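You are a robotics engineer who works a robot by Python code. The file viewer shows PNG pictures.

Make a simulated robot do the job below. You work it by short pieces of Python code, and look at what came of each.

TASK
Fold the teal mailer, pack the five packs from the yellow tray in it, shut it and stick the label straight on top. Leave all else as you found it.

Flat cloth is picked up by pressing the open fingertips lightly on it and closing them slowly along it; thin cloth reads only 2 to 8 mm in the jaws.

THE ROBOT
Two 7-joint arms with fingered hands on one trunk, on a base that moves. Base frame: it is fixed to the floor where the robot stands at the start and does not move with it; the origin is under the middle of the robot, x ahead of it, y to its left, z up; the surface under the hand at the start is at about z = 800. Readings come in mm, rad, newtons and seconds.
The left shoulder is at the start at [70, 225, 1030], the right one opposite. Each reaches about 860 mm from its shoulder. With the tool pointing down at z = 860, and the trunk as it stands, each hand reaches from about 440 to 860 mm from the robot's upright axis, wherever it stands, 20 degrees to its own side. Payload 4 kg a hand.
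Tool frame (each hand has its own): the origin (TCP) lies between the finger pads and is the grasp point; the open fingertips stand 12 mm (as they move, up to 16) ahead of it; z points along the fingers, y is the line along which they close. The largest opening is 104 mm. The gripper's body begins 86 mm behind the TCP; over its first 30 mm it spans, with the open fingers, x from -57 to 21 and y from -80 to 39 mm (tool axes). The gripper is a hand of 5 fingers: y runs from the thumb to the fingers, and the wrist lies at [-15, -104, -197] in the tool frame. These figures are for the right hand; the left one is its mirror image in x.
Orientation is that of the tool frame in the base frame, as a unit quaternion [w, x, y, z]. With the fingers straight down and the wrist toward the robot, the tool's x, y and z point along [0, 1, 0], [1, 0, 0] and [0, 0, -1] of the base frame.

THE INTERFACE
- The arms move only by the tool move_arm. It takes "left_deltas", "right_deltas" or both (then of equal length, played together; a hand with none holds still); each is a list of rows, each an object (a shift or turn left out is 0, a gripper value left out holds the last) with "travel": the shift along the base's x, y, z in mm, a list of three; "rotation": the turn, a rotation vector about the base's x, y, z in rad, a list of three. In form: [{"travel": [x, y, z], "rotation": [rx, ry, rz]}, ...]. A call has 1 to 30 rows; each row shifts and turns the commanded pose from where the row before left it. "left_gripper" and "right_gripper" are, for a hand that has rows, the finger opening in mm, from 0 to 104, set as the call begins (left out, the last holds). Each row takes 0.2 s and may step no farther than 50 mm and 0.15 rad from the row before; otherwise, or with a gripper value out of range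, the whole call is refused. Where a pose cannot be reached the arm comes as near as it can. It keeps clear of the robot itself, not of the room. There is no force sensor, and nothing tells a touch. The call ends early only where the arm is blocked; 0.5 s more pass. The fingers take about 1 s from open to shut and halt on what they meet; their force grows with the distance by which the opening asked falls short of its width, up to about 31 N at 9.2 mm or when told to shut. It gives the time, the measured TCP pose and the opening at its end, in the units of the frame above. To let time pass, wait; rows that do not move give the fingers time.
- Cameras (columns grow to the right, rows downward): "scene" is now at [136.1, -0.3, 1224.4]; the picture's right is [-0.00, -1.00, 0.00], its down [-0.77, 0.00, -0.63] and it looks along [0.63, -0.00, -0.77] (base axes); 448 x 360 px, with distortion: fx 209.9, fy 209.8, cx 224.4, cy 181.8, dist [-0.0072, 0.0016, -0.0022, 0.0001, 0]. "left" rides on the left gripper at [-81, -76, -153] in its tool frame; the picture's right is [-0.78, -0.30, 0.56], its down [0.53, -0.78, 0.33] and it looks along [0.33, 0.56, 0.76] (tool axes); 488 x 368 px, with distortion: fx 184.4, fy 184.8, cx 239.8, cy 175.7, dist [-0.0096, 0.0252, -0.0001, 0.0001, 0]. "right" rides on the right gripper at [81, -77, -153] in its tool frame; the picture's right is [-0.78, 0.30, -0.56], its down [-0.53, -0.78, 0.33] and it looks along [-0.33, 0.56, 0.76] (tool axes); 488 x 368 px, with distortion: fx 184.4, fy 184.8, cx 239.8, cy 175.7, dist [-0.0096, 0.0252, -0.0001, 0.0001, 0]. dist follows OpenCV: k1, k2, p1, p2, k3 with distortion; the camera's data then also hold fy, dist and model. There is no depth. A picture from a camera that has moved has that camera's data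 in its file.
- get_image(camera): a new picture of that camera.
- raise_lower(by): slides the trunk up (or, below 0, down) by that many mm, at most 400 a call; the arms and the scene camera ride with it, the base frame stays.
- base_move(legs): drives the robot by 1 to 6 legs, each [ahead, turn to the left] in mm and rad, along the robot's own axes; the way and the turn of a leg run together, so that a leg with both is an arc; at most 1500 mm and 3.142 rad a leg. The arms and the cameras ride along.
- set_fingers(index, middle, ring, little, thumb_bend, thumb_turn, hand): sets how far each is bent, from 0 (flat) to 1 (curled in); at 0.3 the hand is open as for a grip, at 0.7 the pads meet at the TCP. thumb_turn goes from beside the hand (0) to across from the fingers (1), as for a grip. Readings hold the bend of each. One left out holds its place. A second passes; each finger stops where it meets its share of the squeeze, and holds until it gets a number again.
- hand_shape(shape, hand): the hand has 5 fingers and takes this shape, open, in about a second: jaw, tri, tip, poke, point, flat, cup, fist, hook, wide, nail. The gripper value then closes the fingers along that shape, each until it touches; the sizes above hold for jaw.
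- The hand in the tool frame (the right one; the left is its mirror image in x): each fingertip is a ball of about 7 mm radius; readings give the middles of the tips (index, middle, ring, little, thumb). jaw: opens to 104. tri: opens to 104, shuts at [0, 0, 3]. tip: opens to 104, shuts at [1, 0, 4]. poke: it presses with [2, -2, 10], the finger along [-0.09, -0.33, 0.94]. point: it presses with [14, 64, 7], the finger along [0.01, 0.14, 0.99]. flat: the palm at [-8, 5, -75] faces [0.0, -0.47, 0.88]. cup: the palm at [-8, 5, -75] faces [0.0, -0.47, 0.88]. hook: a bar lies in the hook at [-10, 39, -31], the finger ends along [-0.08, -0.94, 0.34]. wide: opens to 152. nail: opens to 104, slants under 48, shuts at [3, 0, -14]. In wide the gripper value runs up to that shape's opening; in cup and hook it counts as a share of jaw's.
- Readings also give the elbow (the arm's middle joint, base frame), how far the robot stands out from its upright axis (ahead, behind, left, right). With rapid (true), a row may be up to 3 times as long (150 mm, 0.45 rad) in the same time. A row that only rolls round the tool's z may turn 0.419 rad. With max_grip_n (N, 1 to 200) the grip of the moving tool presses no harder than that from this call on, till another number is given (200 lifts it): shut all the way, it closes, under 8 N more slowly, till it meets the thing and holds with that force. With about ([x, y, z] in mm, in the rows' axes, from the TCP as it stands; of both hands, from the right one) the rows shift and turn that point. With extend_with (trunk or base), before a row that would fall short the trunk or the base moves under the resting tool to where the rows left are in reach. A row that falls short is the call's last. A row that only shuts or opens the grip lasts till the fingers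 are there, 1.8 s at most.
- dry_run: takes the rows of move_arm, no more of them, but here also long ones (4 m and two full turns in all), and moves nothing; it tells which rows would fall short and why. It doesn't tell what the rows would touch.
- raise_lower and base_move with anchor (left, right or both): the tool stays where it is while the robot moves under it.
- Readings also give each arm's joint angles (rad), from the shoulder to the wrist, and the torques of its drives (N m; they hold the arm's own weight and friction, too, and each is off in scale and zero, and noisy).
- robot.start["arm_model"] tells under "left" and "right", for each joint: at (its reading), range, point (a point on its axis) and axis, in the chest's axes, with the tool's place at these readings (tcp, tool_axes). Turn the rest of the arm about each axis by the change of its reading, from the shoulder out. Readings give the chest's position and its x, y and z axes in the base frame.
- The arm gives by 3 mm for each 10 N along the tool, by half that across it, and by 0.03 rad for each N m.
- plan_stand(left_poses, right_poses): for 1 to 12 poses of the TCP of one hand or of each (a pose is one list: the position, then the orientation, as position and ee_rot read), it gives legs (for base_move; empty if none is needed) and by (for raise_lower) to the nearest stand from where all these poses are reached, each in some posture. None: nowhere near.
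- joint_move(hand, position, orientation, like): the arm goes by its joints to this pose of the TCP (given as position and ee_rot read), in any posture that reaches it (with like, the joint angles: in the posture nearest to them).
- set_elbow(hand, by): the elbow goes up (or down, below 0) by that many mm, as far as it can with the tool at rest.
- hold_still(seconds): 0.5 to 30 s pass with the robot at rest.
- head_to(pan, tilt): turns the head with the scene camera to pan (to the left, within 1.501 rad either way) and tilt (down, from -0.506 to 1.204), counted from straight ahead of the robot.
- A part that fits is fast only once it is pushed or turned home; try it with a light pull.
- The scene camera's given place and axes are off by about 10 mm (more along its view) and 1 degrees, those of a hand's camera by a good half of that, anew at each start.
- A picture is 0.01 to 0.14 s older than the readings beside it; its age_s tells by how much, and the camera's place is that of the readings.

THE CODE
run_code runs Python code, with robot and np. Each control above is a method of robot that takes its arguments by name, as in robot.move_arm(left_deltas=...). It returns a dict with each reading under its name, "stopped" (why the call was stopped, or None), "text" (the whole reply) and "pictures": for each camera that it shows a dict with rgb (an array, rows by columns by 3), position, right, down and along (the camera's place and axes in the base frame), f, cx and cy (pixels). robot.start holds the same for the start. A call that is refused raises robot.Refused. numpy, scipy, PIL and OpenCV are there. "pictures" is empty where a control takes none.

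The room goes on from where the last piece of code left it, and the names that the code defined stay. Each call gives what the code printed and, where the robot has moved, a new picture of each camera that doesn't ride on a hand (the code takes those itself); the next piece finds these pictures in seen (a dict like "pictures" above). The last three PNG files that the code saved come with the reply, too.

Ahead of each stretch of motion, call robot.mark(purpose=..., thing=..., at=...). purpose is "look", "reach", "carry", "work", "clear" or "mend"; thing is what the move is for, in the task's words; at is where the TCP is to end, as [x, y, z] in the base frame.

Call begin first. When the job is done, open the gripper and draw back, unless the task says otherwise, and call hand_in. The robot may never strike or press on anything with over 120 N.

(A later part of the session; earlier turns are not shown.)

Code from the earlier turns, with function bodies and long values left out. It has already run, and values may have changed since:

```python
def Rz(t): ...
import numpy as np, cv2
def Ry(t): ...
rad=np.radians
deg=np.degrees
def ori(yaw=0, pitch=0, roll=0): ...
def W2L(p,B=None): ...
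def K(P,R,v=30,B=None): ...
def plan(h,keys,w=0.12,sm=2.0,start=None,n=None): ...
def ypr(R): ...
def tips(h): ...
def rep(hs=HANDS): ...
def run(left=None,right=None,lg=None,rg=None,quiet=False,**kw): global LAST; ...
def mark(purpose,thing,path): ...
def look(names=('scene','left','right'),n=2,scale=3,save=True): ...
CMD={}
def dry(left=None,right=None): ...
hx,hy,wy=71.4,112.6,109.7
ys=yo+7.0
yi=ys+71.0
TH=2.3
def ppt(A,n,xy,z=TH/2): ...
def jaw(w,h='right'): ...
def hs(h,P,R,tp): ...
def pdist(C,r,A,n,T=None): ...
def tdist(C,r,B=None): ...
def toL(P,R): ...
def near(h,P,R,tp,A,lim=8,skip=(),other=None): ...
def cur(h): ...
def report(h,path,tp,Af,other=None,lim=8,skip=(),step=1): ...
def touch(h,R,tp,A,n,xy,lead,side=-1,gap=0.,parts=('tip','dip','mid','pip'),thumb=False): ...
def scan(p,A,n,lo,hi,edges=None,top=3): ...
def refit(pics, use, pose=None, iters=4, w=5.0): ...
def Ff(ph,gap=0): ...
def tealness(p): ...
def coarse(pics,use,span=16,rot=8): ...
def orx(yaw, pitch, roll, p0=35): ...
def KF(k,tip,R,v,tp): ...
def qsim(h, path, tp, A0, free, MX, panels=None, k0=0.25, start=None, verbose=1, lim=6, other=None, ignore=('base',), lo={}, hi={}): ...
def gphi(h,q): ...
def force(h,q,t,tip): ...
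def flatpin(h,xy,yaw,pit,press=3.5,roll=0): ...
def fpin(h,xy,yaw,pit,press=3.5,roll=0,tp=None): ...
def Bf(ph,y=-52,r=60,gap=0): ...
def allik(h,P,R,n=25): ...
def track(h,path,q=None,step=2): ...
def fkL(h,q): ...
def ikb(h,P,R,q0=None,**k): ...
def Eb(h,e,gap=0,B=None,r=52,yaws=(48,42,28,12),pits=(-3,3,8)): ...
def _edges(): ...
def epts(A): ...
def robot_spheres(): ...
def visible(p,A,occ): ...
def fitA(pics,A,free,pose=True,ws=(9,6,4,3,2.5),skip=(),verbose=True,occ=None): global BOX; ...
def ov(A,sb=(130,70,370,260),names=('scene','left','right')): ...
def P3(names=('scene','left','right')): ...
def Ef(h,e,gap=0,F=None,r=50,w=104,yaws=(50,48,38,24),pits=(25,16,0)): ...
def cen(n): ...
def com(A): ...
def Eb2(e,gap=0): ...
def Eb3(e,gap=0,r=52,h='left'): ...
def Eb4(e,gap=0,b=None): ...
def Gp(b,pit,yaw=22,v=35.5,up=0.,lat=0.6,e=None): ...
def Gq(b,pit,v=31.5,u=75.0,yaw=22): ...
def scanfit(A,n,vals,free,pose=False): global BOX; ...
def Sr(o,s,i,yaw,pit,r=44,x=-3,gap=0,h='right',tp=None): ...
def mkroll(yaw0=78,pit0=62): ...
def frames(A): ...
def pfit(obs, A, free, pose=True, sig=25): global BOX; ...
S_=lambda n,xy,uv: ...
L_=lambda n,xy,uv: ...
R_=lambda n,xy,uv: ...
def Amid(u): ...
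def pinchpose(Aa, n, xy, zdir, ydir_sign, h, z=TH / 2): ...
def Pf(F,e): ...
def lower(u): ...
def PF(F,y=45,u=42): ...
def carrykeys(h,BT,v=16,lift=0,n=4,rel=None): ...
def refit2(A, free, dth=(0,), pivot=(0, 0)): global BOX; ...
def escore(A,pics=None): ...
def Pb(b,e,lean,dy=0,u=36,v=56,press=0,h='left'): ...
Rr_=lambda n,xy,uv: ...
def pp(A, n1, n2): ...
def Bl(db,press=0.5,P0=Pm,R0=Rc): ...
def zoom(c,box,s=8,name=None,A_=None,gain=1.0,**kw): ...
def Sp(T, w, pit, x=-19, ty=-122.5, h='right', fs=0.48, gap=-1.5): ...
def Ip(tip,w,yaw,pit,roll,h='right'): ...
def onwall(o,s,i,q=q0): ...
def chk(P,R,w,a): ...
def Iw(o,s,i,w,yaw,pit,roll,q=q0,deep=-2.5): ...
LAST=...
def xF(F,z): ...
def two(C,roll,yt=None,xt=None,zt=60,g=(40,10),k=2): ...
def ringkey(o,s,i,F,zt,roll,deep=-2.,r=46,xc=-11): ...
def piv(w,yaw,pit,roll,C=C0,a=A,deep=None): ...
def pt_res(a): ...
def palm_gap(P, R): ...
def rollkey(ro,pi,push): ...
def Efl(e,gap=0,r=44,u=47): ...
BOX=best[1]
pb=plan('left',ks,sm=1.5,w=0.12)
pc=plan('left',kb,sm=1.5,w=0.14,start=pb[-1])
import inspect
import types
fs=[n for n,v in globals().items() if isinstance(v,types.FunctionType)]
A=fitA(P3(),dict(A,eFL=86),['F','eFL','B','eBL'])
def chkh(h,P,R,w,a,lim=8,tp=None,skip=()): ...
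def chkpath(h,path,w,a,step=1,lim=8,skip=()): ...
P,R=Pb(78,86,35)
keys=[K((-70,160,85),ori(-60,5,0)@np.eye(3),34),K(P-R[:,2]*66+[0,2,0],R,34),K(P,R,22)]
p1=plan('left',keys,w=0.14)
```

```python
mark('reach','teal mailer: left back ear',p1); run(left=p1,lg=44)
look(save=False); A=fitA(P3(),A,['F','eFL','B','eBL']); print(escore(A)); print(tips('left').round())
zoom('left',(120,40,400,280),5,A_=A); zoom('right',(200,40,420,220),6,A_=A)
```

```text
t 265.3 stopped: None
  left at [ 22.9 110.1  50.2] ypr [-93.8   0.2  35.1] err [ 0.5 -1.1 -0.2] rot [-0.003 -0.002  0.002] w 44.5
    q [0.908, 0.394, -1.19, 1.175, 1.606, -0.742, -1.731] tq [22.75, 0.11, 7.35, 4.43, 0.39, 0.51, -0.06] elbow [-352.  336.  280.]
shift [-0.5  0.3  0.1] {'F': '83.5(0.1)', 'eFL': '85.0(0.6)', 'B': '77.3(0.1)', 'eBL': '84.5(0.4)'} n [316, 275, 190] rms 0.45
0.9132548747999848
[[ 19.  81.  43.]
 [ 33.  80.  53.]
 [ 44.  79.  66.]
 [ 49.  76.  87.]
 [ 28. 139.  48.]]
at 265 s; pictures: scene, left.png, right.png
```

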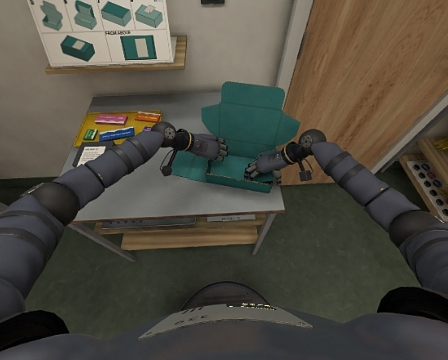

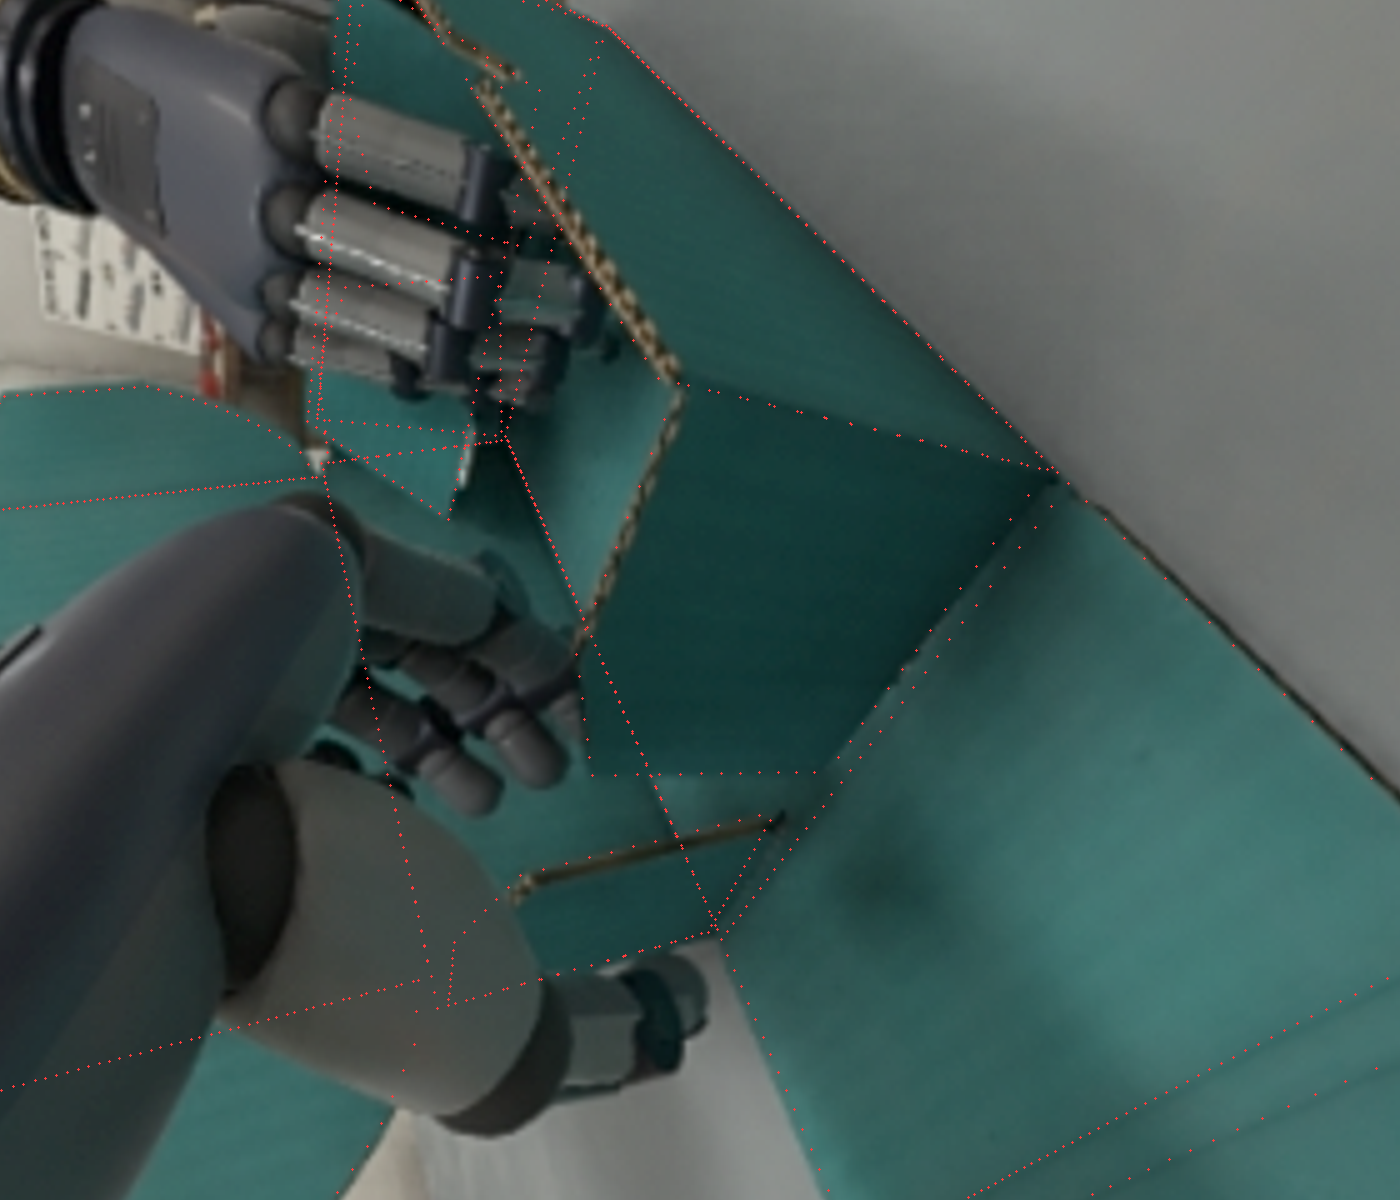

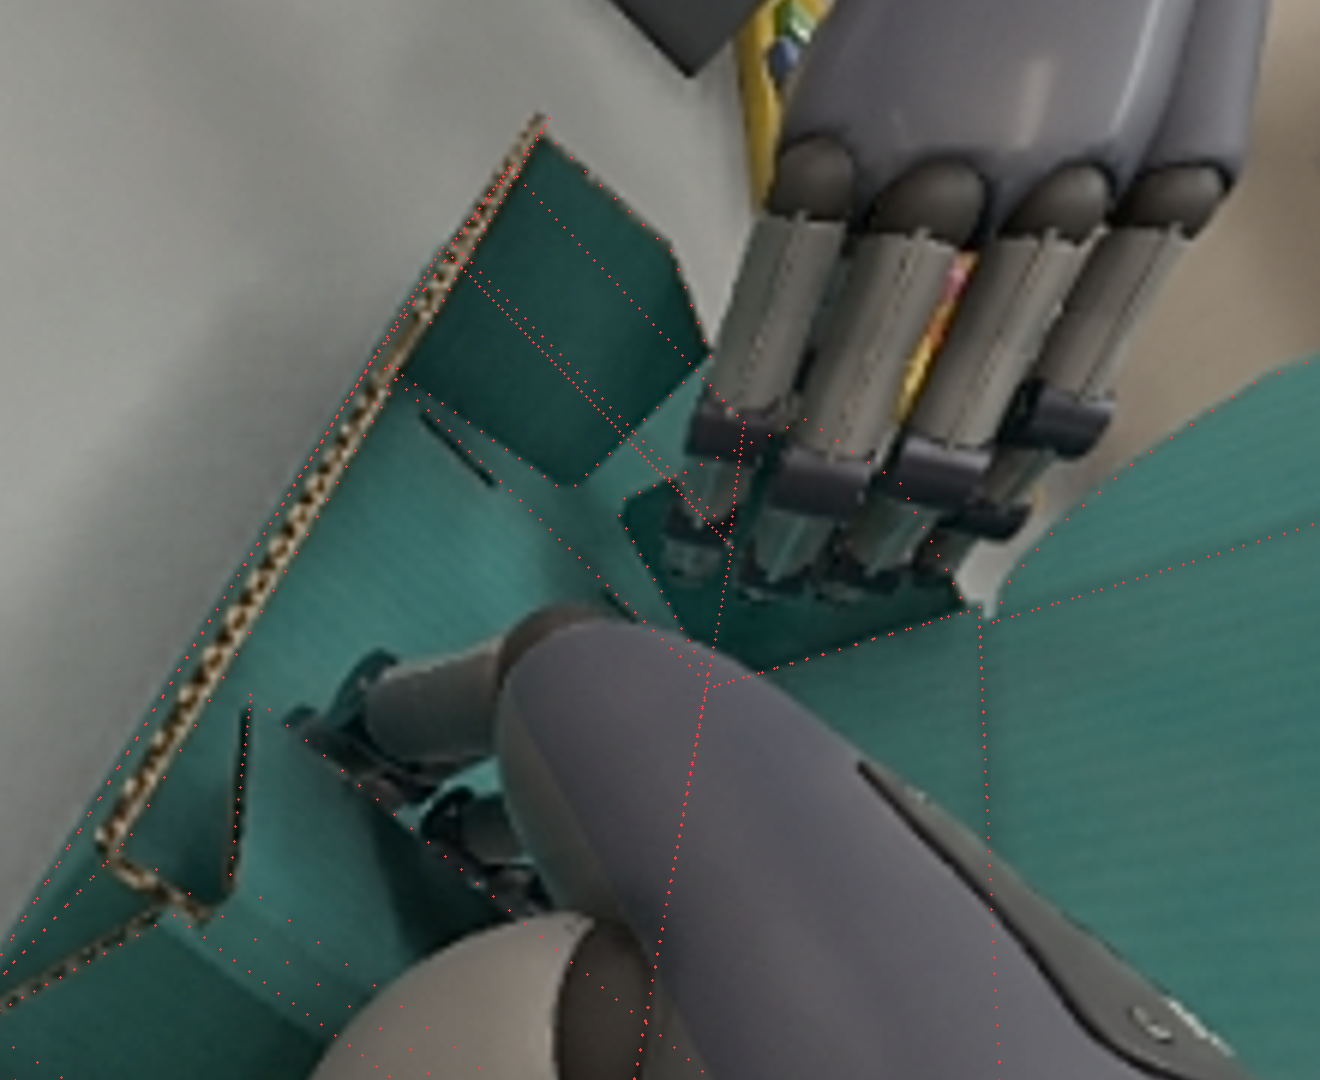

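```python
HB=np.array([hx,0,TH/2]); PL0,RL0=toL(*CMD['left']); BL0=A['B']
def Bk(b,f=0.6,press=0.):
    return HB+Ry(-rad(b-BL0))@(PL0-HB)-[0,0,press], Ry(-rad((b-BL0)*f))@RL0
for b in (84,90,94): chkh('left',*Bk(b),4,dict(A,B=b,eBL=87))
hold=[CMD['left']]
mark('work','teal mailer: hold the back wall upright',[K(*Bk(93))[:2]])
run(left=hold,lg=0,max_grip_n=16)
p=plan('left',[K(*Bk(b),6) for b in (82,87,91,93.5)],w=0.06)
run(left=p); rep(('right',))
look(save=False); A=fitA(P3(),dict(A,B=91.5,eBL=87),['F','B','lid','eBL','iR','oR']); print(escore(A)); ov(A)
```

```text
l 4 [-94.3  -0.4  39. ] [ 18. 111.  44.] idx [ 15. 102.  38.] thumb [ 20. 121.  42.] ['eBL~tip4 -0']
l 4 [-94.5  -0.7  42.6] [ 13. 111.  39.] idx [ 11. 102.  32.] thumb [ 16. 121.  36.] ['eFL~palm 6', 'eBL~tip4 -0']
l 4 [-94.7  -1.   45. ] [ 11. 111.  34.] idx [  9. 102.  27.] thumb [ 14. 121.  32.] ['eFL~palm 0', 'eBL~tip4 -0']
t 267.6 stopped: None
  left at [ 23.2 109.4  49.9] ypr [-94.    0.1  34.9] err [ 0.3 -1.6 -0.5] rot [-0.001  0.002  0.001] w 0.0
    q [0.906, 0.394, -1.19, 1.175, 1.606, -0.742, -1.733] tq [22.92, 0.61, 8.0, 4.25, 0.26, 0.88, -0.05] elbow [-349.  336.  277.]
t 269.2 stopped: None
  left at [ 11.7 108.9  37.8] ypr [-94.8  -0.8  45.2] err [ 0.5 -2.1  2.8] rot [-0.003 -0.008 -0.004] w 0.0
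    q [0.806, 0.457, -1.192, 1.279, 1.588, -0.548, -1.861] tq [16.06, 3.38, 4.77, 3.72, 0.2, -0.43, 0.17] elbow [-384.  350.  259.]
t 269.2 stopped: None
  right at [-32.5 -88.6  13.8] ypr [95.3  0.5  1.4] err [1.9 1.6 7.8] rot [ 0.026 -0.009  0.001] w 92.8
    q [0.576, 0.585, -0.745, 1.389, 1.358, -1.175, -1.04] tq [9.73, 4.3, 0.68, 1.89, -0.29, -0.45, -0.11] elbow [-238. -392.  238.]
shift [-0.2  0.6  0. ] {'F': '83.3(0.2)', 'B': '90.8(0.4)', 'lid': '-0.6(0.5)', 'eBL': '89.2(0.6)', 'iR': '71.5(0.6)', 'oR': '86.9(0.6)'} n [274, 219, 185] rms 0.44
0.8812019742237057
at 269 s; pictures: scene, scene.png, left.png, right.png
```

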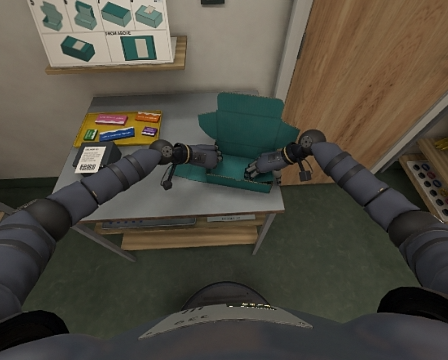

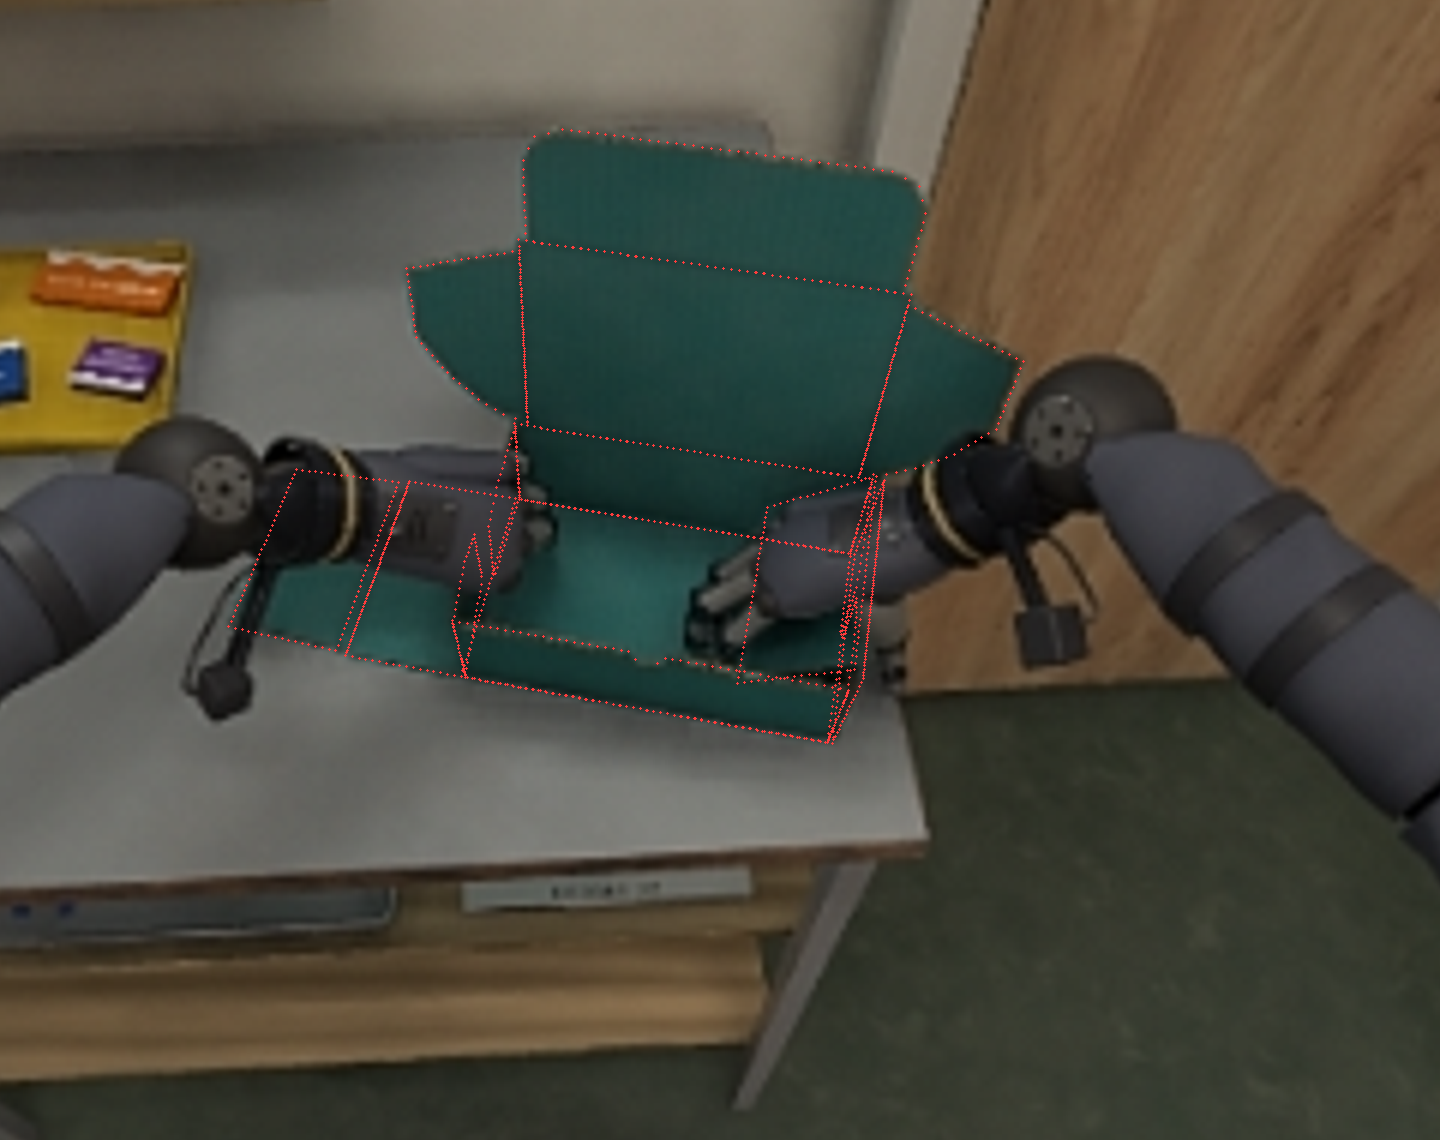

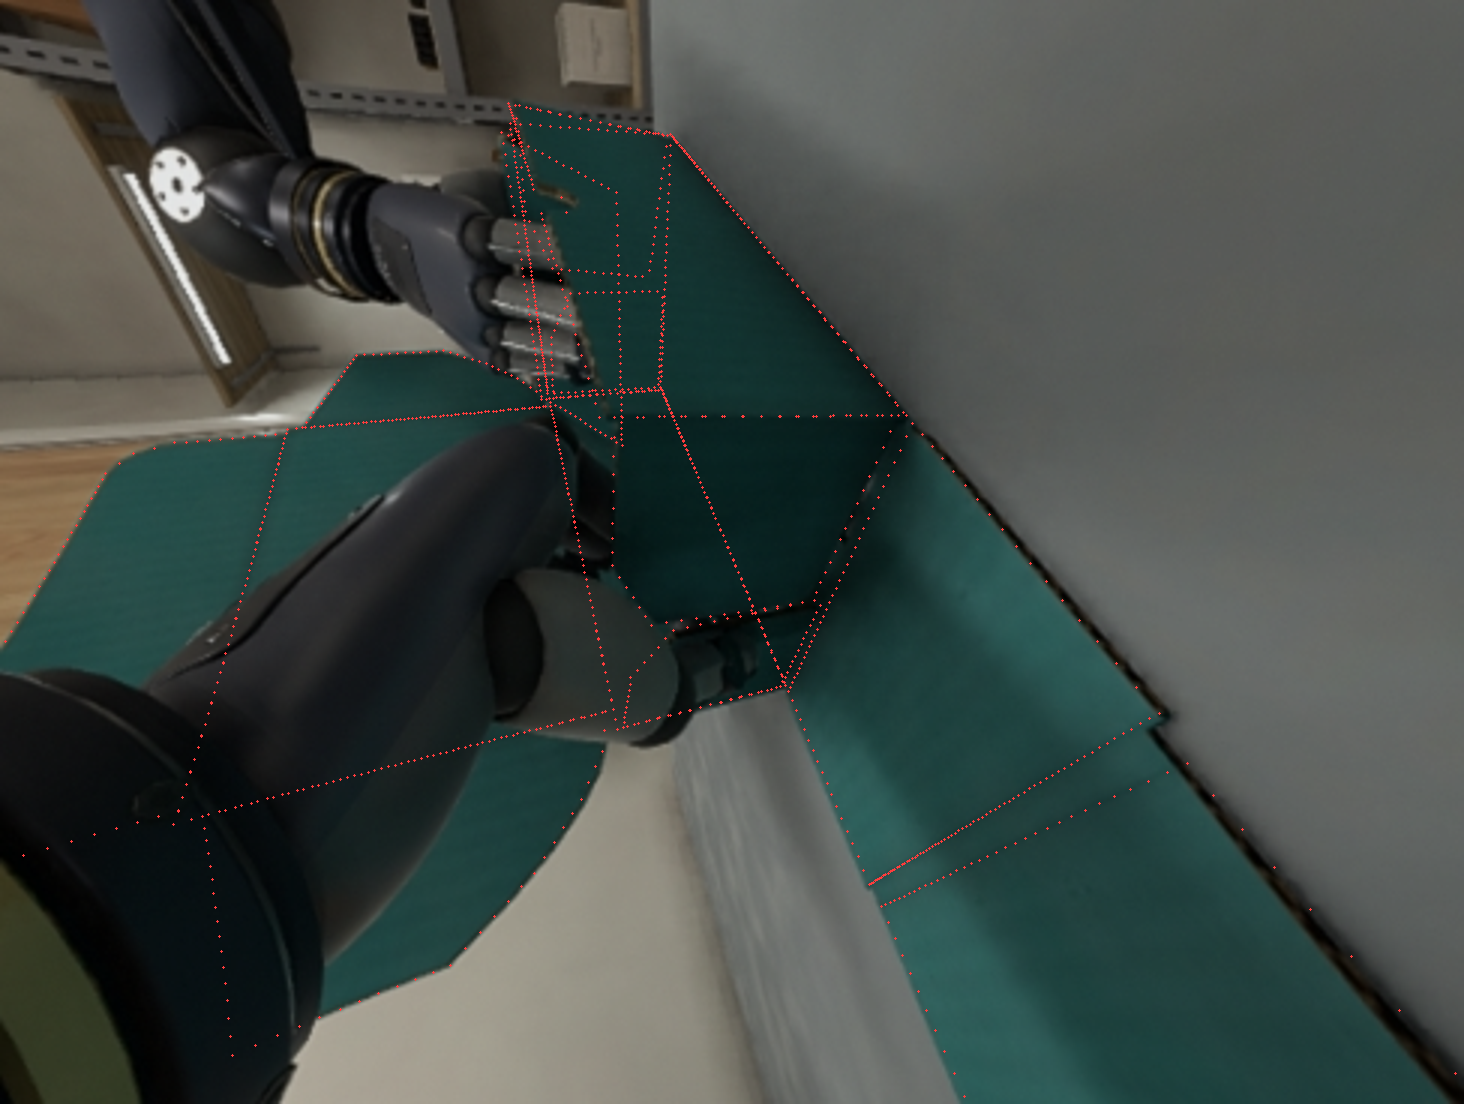

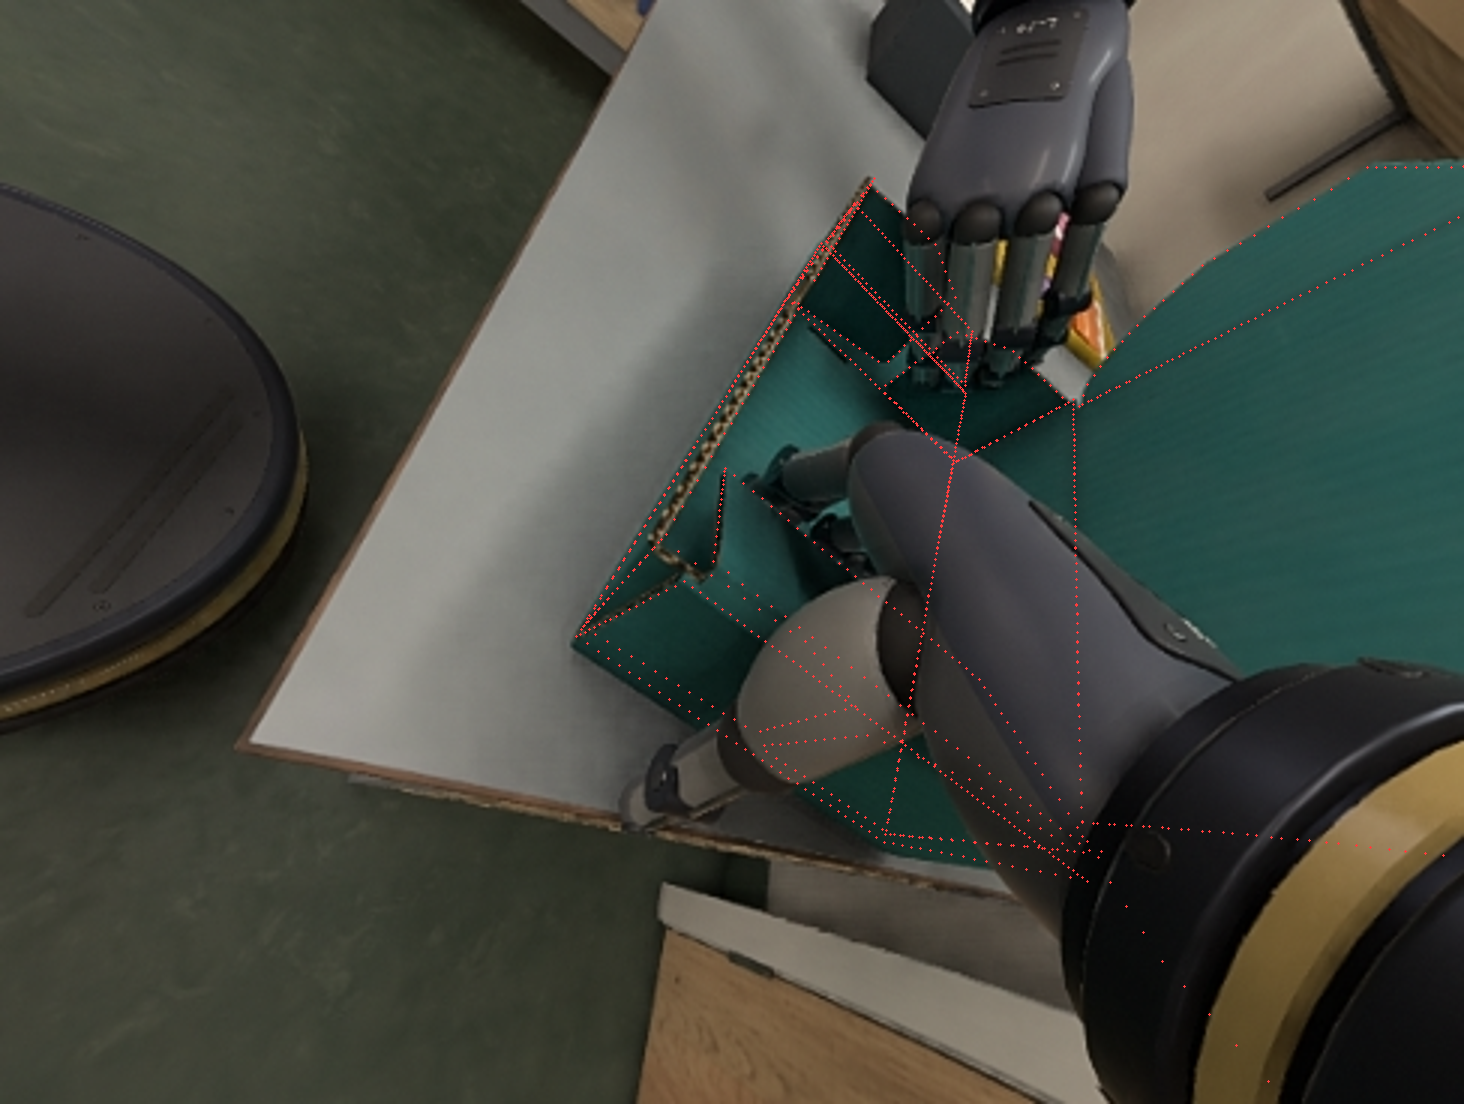

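```python
print(tips('right').round(1), toL(*CMD['right'])[0].round(1), ypr(toL(*CMD['right'])[1]))
A.update(oR=88.,sR=55.,iR=70.5)
print('tip of inner wall',ppt(A,'iR',(0,-yi)).round(1),'top',ppt(A,'iR',(0,-ys)).round(1))
Pc_,Rc_=toL(*CMD['right'])
XR=-14
k1=(Pc_+[0,3,12],ori(94,4,1)); k2=(np.array([-27,-84,38.]),ori(92,12,0)); k3=(np.array([XR,-90,62.]),ori(90,20,0))
for k in (k1,k2,k3): chkh('right',*k,104,A)
for w in (80,60,44): chkh('right',*k3,w,A)
def face(a,r,h='right',gap=0.):
    sg=1 if h=='right' else -1; Rp,t=frames(a)['iR' if sg>0 else 'iL']; return Rp@np.array([0,-sg*(ys+r),-7-gap])+t
for r in (40,44,48): print(r,face(A,r).round(1))
for T,w,pit in ((125,46,24),(125,44,20),(140,36,20),(160,22,17),(175,12,15)):
    P,R=Sp(T,w,pit,XR); a=dict(A,oR=90,sR=T*.46,iR=T*.54); Rp,t=frames(a)['iR']; print(T,'r',(-((jaw(w)[1]@R.T+P-t)@Rp)[1]-ys).round(1),end=' '); chkh('right',P,R,w,a)
```

```text
[[ -42.5  -40.3   10.3]
 [ -26.5  -33.9   11.4]
 [  -8.8  -39.2   13.7]
 [   6.1  -37.7   28.4]
 [ -27.7 -143.7   11.1]] [-34.3 -90.8   6. ] [95.1 -1.   2. ]
tip of inner wall [  0.  -50.4  39.4] top [   0.  -109.6   78.6]
r 104 [94.  4.  1.] [-34. -88.  18.] idx [-44. -30.  19.] thumb [ -30. -147.   12.] ['eFR~thenar 3', 'oR~thenar -3', 'sR~thenar -3', 'iR~thenar 2', 'TABLE~tip4 4']
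r 104 [92. 12.  0.] [-27. -84.  38.] idx [-35. -26.  47.] thumb [ -25. -142.   23.] []
r 104 [90. 20.  0.] [-14. -90.  62.] idx [-20. -34.  79.] thumb [ -14. -145.   40.] []
r 80 [90. 20.  0.] [-14. -90.  62.] idx [-20. -45.  75.] thumb [ -14. -134.   43.] []
r 60 [90. 20.  0.] [-14. -90.  62.] idx [-20. -54.  71.] thumb [ -14. -125.   47.] ['eFR~tip4 6', 'oR~tip4 2']
r 44 [90. 20.  0.] [-14. -90.  62.] idx [-20. -62.  68.] thumb [ -14. -117.   49.] ['eFR~tip4 -1', 'oR~tip4 -6', 'sR~tip_ip 8']
40 [  0.  -71.7  63.3]
44 [  0.  -68.4  61.1]
48 [  0.  -65.   58.9]
125 r 44.8 r 46 [90. 24.  0.] [-14. -95.  49.] idx [-20. -67.  58.] thumb [ -14. -122.   34.] ['eFR~tip4 4', 'oR~tip4 1', 'iR~tip0 -2']
125 r 44.3 r 44 [90. 20.  0.] [-14. -95.  52.] idx [-20. -67.  59.] thumb [ -14. -122.   39.] ['eFR~tip4 4', 'oR~tip4 1', 'iR~tip1 -2']
140 r 42.0 r 36 [90. 20.  0.] [-14. -99.  45.] idx [-20. -75.  50.] thumb [ -14. -122.   33.] ['eFR~tip4 4', 'oR~tip4 1', 'iR~tip0 -2']
160 r 37.1 r 22 [90. 17.  0.] [ -14. -105.   42.] idx [-20. -87.  44.] thumb [ -14. -122.   34.] ['eFR~tip4 4', 'oR~tip4 1', 'iR~tip0 -2']
175 r 26.4 r 12 [90. 15.  0.] [ -14. -110.   50.] idx [-20. -96.  50.] thumb [ -14. -122.   44.] ['eFR~tip4 4', 'eBR~tip3 3', 'oR~tip4 1', 'sR~dip3 3', 'iR~tip3 -1']
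at 269 s; pictures: none, as the robot has not moved
```

```python
pl=plan('left',[K(*Bk(95.3),2)],sm=1)
k1=(Pc_+[0,2,12],ori(94,4,1)); k2=(np.array([-27,-85,38.]),ori(92,12,0)); k3=(np.array([XR,-95,60.]),ori(90,22,0))
pr=plan('right',[K(*k1,8),K(*k2,16),K(*k3,20)],w=0.1)
dry(pl,pr)
mark('mend','teal mailer: new hold on the right inner wall, which did not click',pr)
run(left=pl,quiet=True); run(right=pr,rg=104); rep(('left',))
look(save=False); A=fitA(P3(),A,['F','B','iR','oR']); print(escore(A)); ov(A)
```

```text
dry 7 rows: every row is in reach
t 272.4 stopped: None
  right at [-12.6 -95.1  61. ] ypr [90.1 21.9  0.2] err [ 1.4 -0.1  1. ] rot [-0.002  0.003  0.001] w 96.1
    q [0.442, 0.625, -0.501, 1.384, 1.696, -1.103, -1.279] tq [14.79, 5.18, 2.85, 4.81, 0.89, 0.21, -0.03] elbow [-270. -415.  225.]
t 272.4 stopped: None
  left at [ 12.6 109.2  36.1] ypr [-94.6  -0.8  46.2] err [ 2.5 -1.7  3.1] rot [-0.004 -0.006  0.   ] w 0.0
    q [0.796, 0.464, -1.19, 1.292, 1.576, -0.525, -1.864] tq [14.09, 3.55, 3.85, 2.52, -0.09, -0.52, 0.18] elbow [-386.  351.  260.]
shift [0.7 0.1 0.2] {'F': '83.9(0.2)', 'B': '91.4(0.1)', 'iR': '51.9(0.6)', 'oR': '87.4(0.5)'} n [295, 233, 243] rms 0.48
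0.902664299152905
at 273 s; pictures: scene, scene.png, left.png, right.png
```

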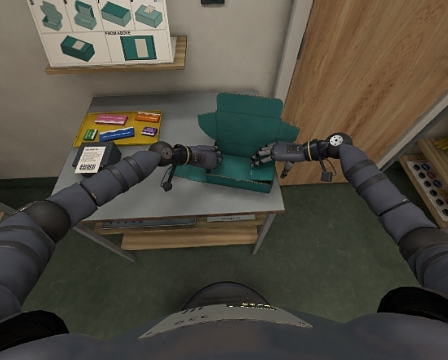

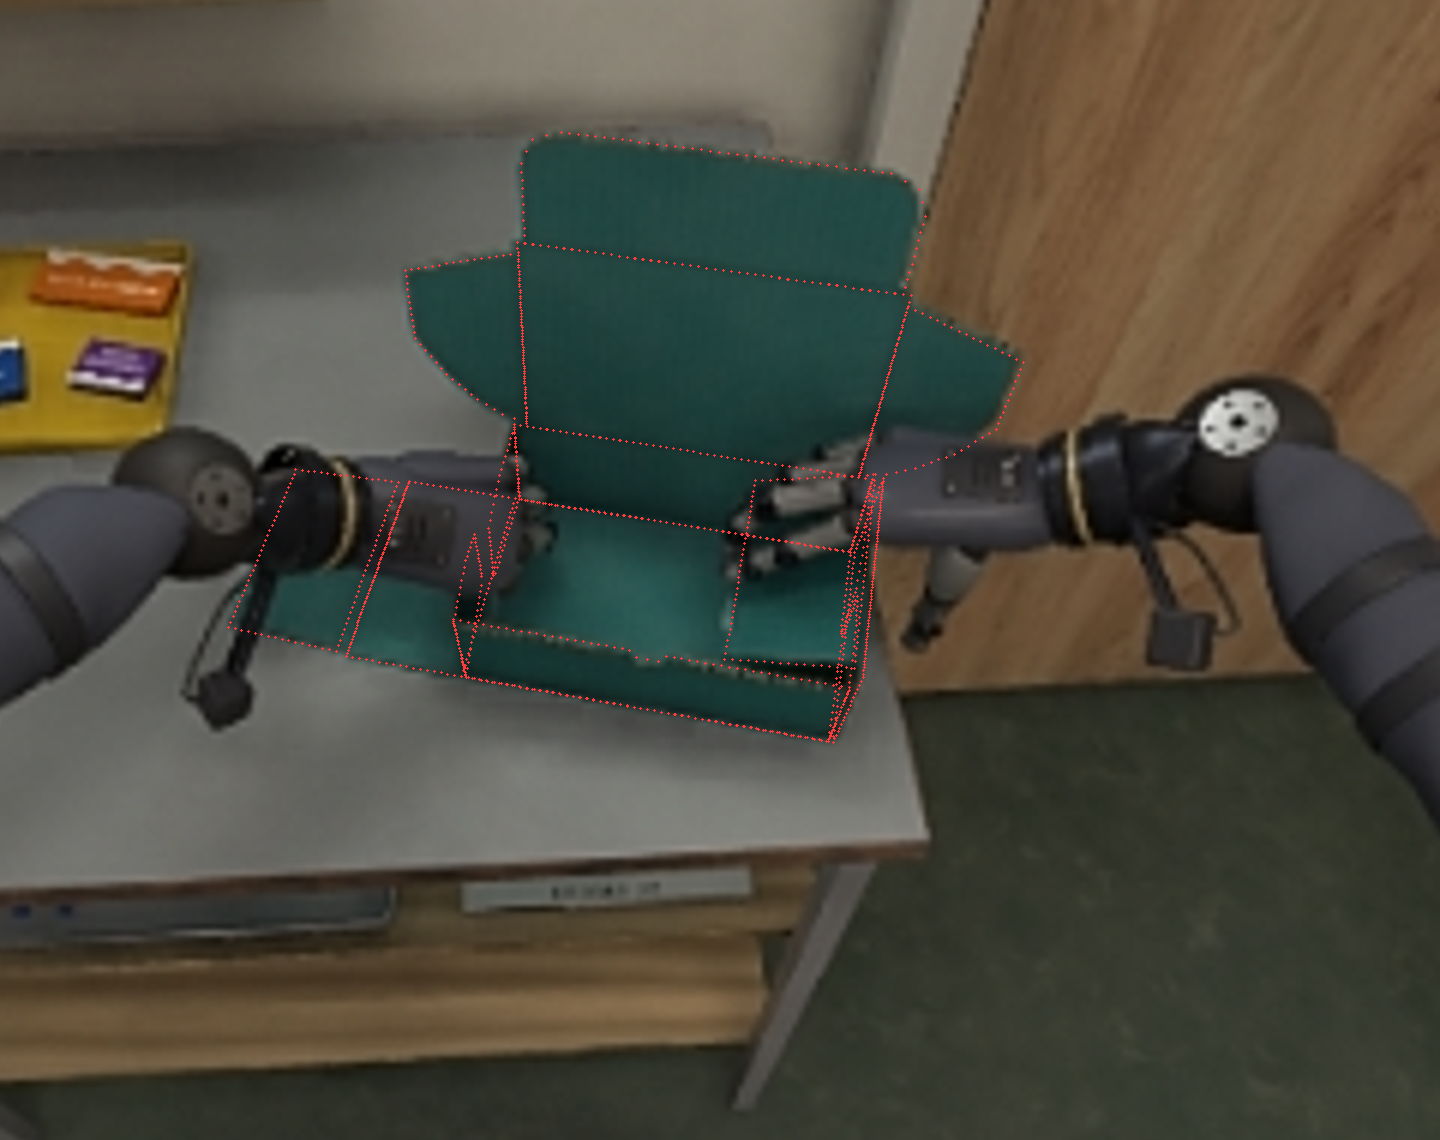

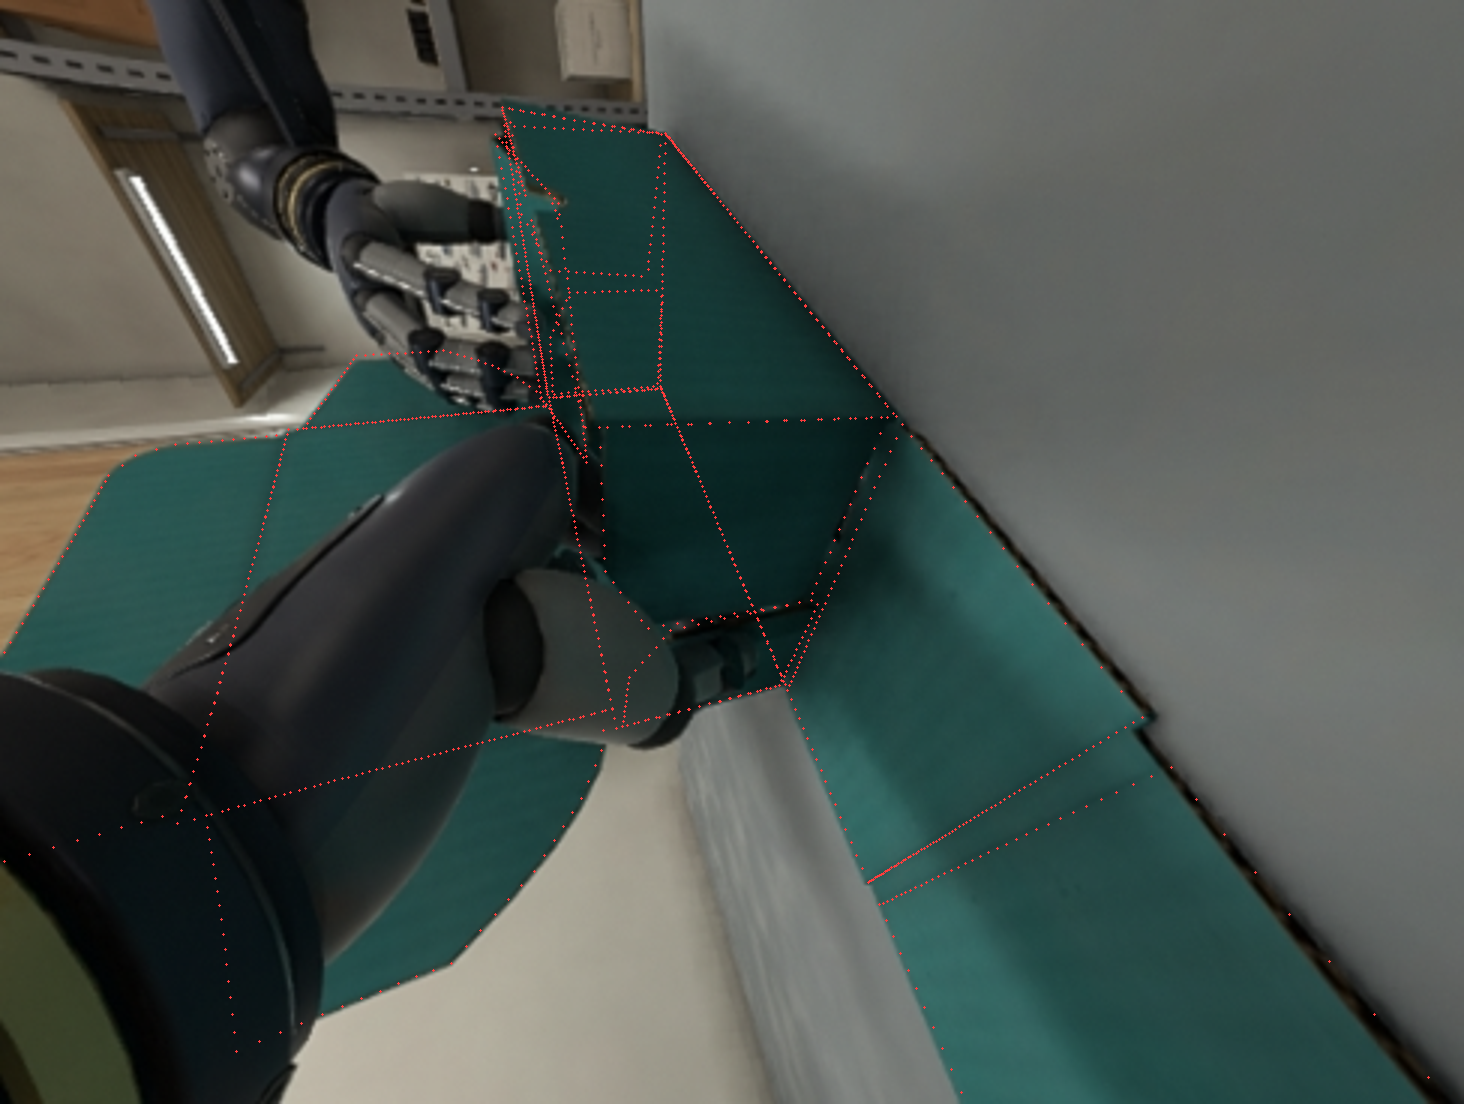

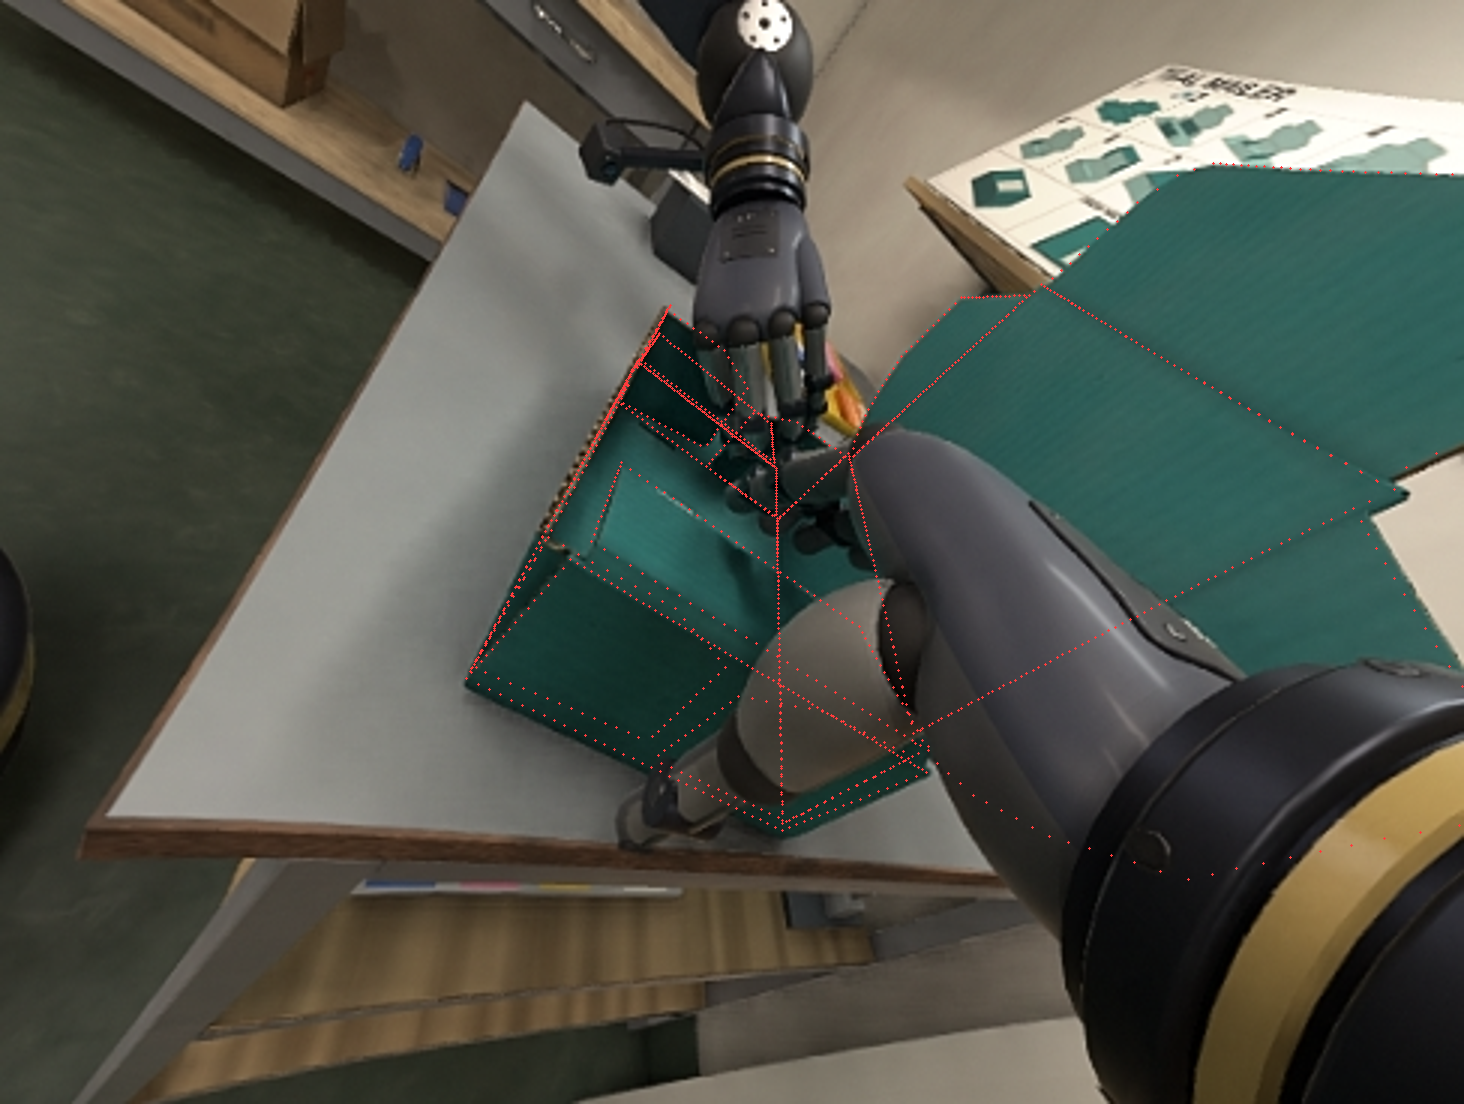

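```python
print(LAST['right_fingertips']); print(tips('right').round(1)); print([ (k,v) for k,v in LAST.items() if 'right' in k and 'finger' in k or 'bend' in k])
print('tip of inner wall',ppt(A,'iR',(0,-yi)).round(1),'top',ppt(A,'iR',(0,-ys)).round(1))
print(pdist(tips('right')[:4],np.full(4,7.),A,'iR').round(1))
zoom('right',(140,130,330,290),7,name='a'); zoom('left',(110,20,230,160),8,name='b'); zoom('scene',(230,135,310,200),14,name='c')
```

```text
[[6.3, 58.3, 3.1], [-10.5, 59.4, 2.6], [-28.3, 59.7, -0.2], [-43.1, 54.1, -18.4], [-0.4, -59.4, 0.3]]
[[ -19.7  -39.9   79.9]
 [  -2.9  -39.1   80.7]
 [  14.9  -39.9   83.4]
 [  29.7  -51.9   98.1]
 [ -13.4 -150.1   38.6]]
[('left_bend', [0.7, 0.71, 0.71, 0.72, 0.69, 1.0]), ('right_bend', [0.31, 0.3, 0.3, 0.35, 0.34, 0.97]), ('right_fingertips', [[6.3, 58.3, 3.1], [-10.5, 59.4, 2.6], [-28.3, 59.7, -0.2], [-43.1, 54.1, -18.4], [-0.4, -59.4, 0.3]])]
tip of inner wall [  0.  -41.6  61.1] top [   0.  -110.4   78.6]
[10.5 11.5 13.9 25.2]
at 273 s; pictures: a.png, b.png, c.png
```

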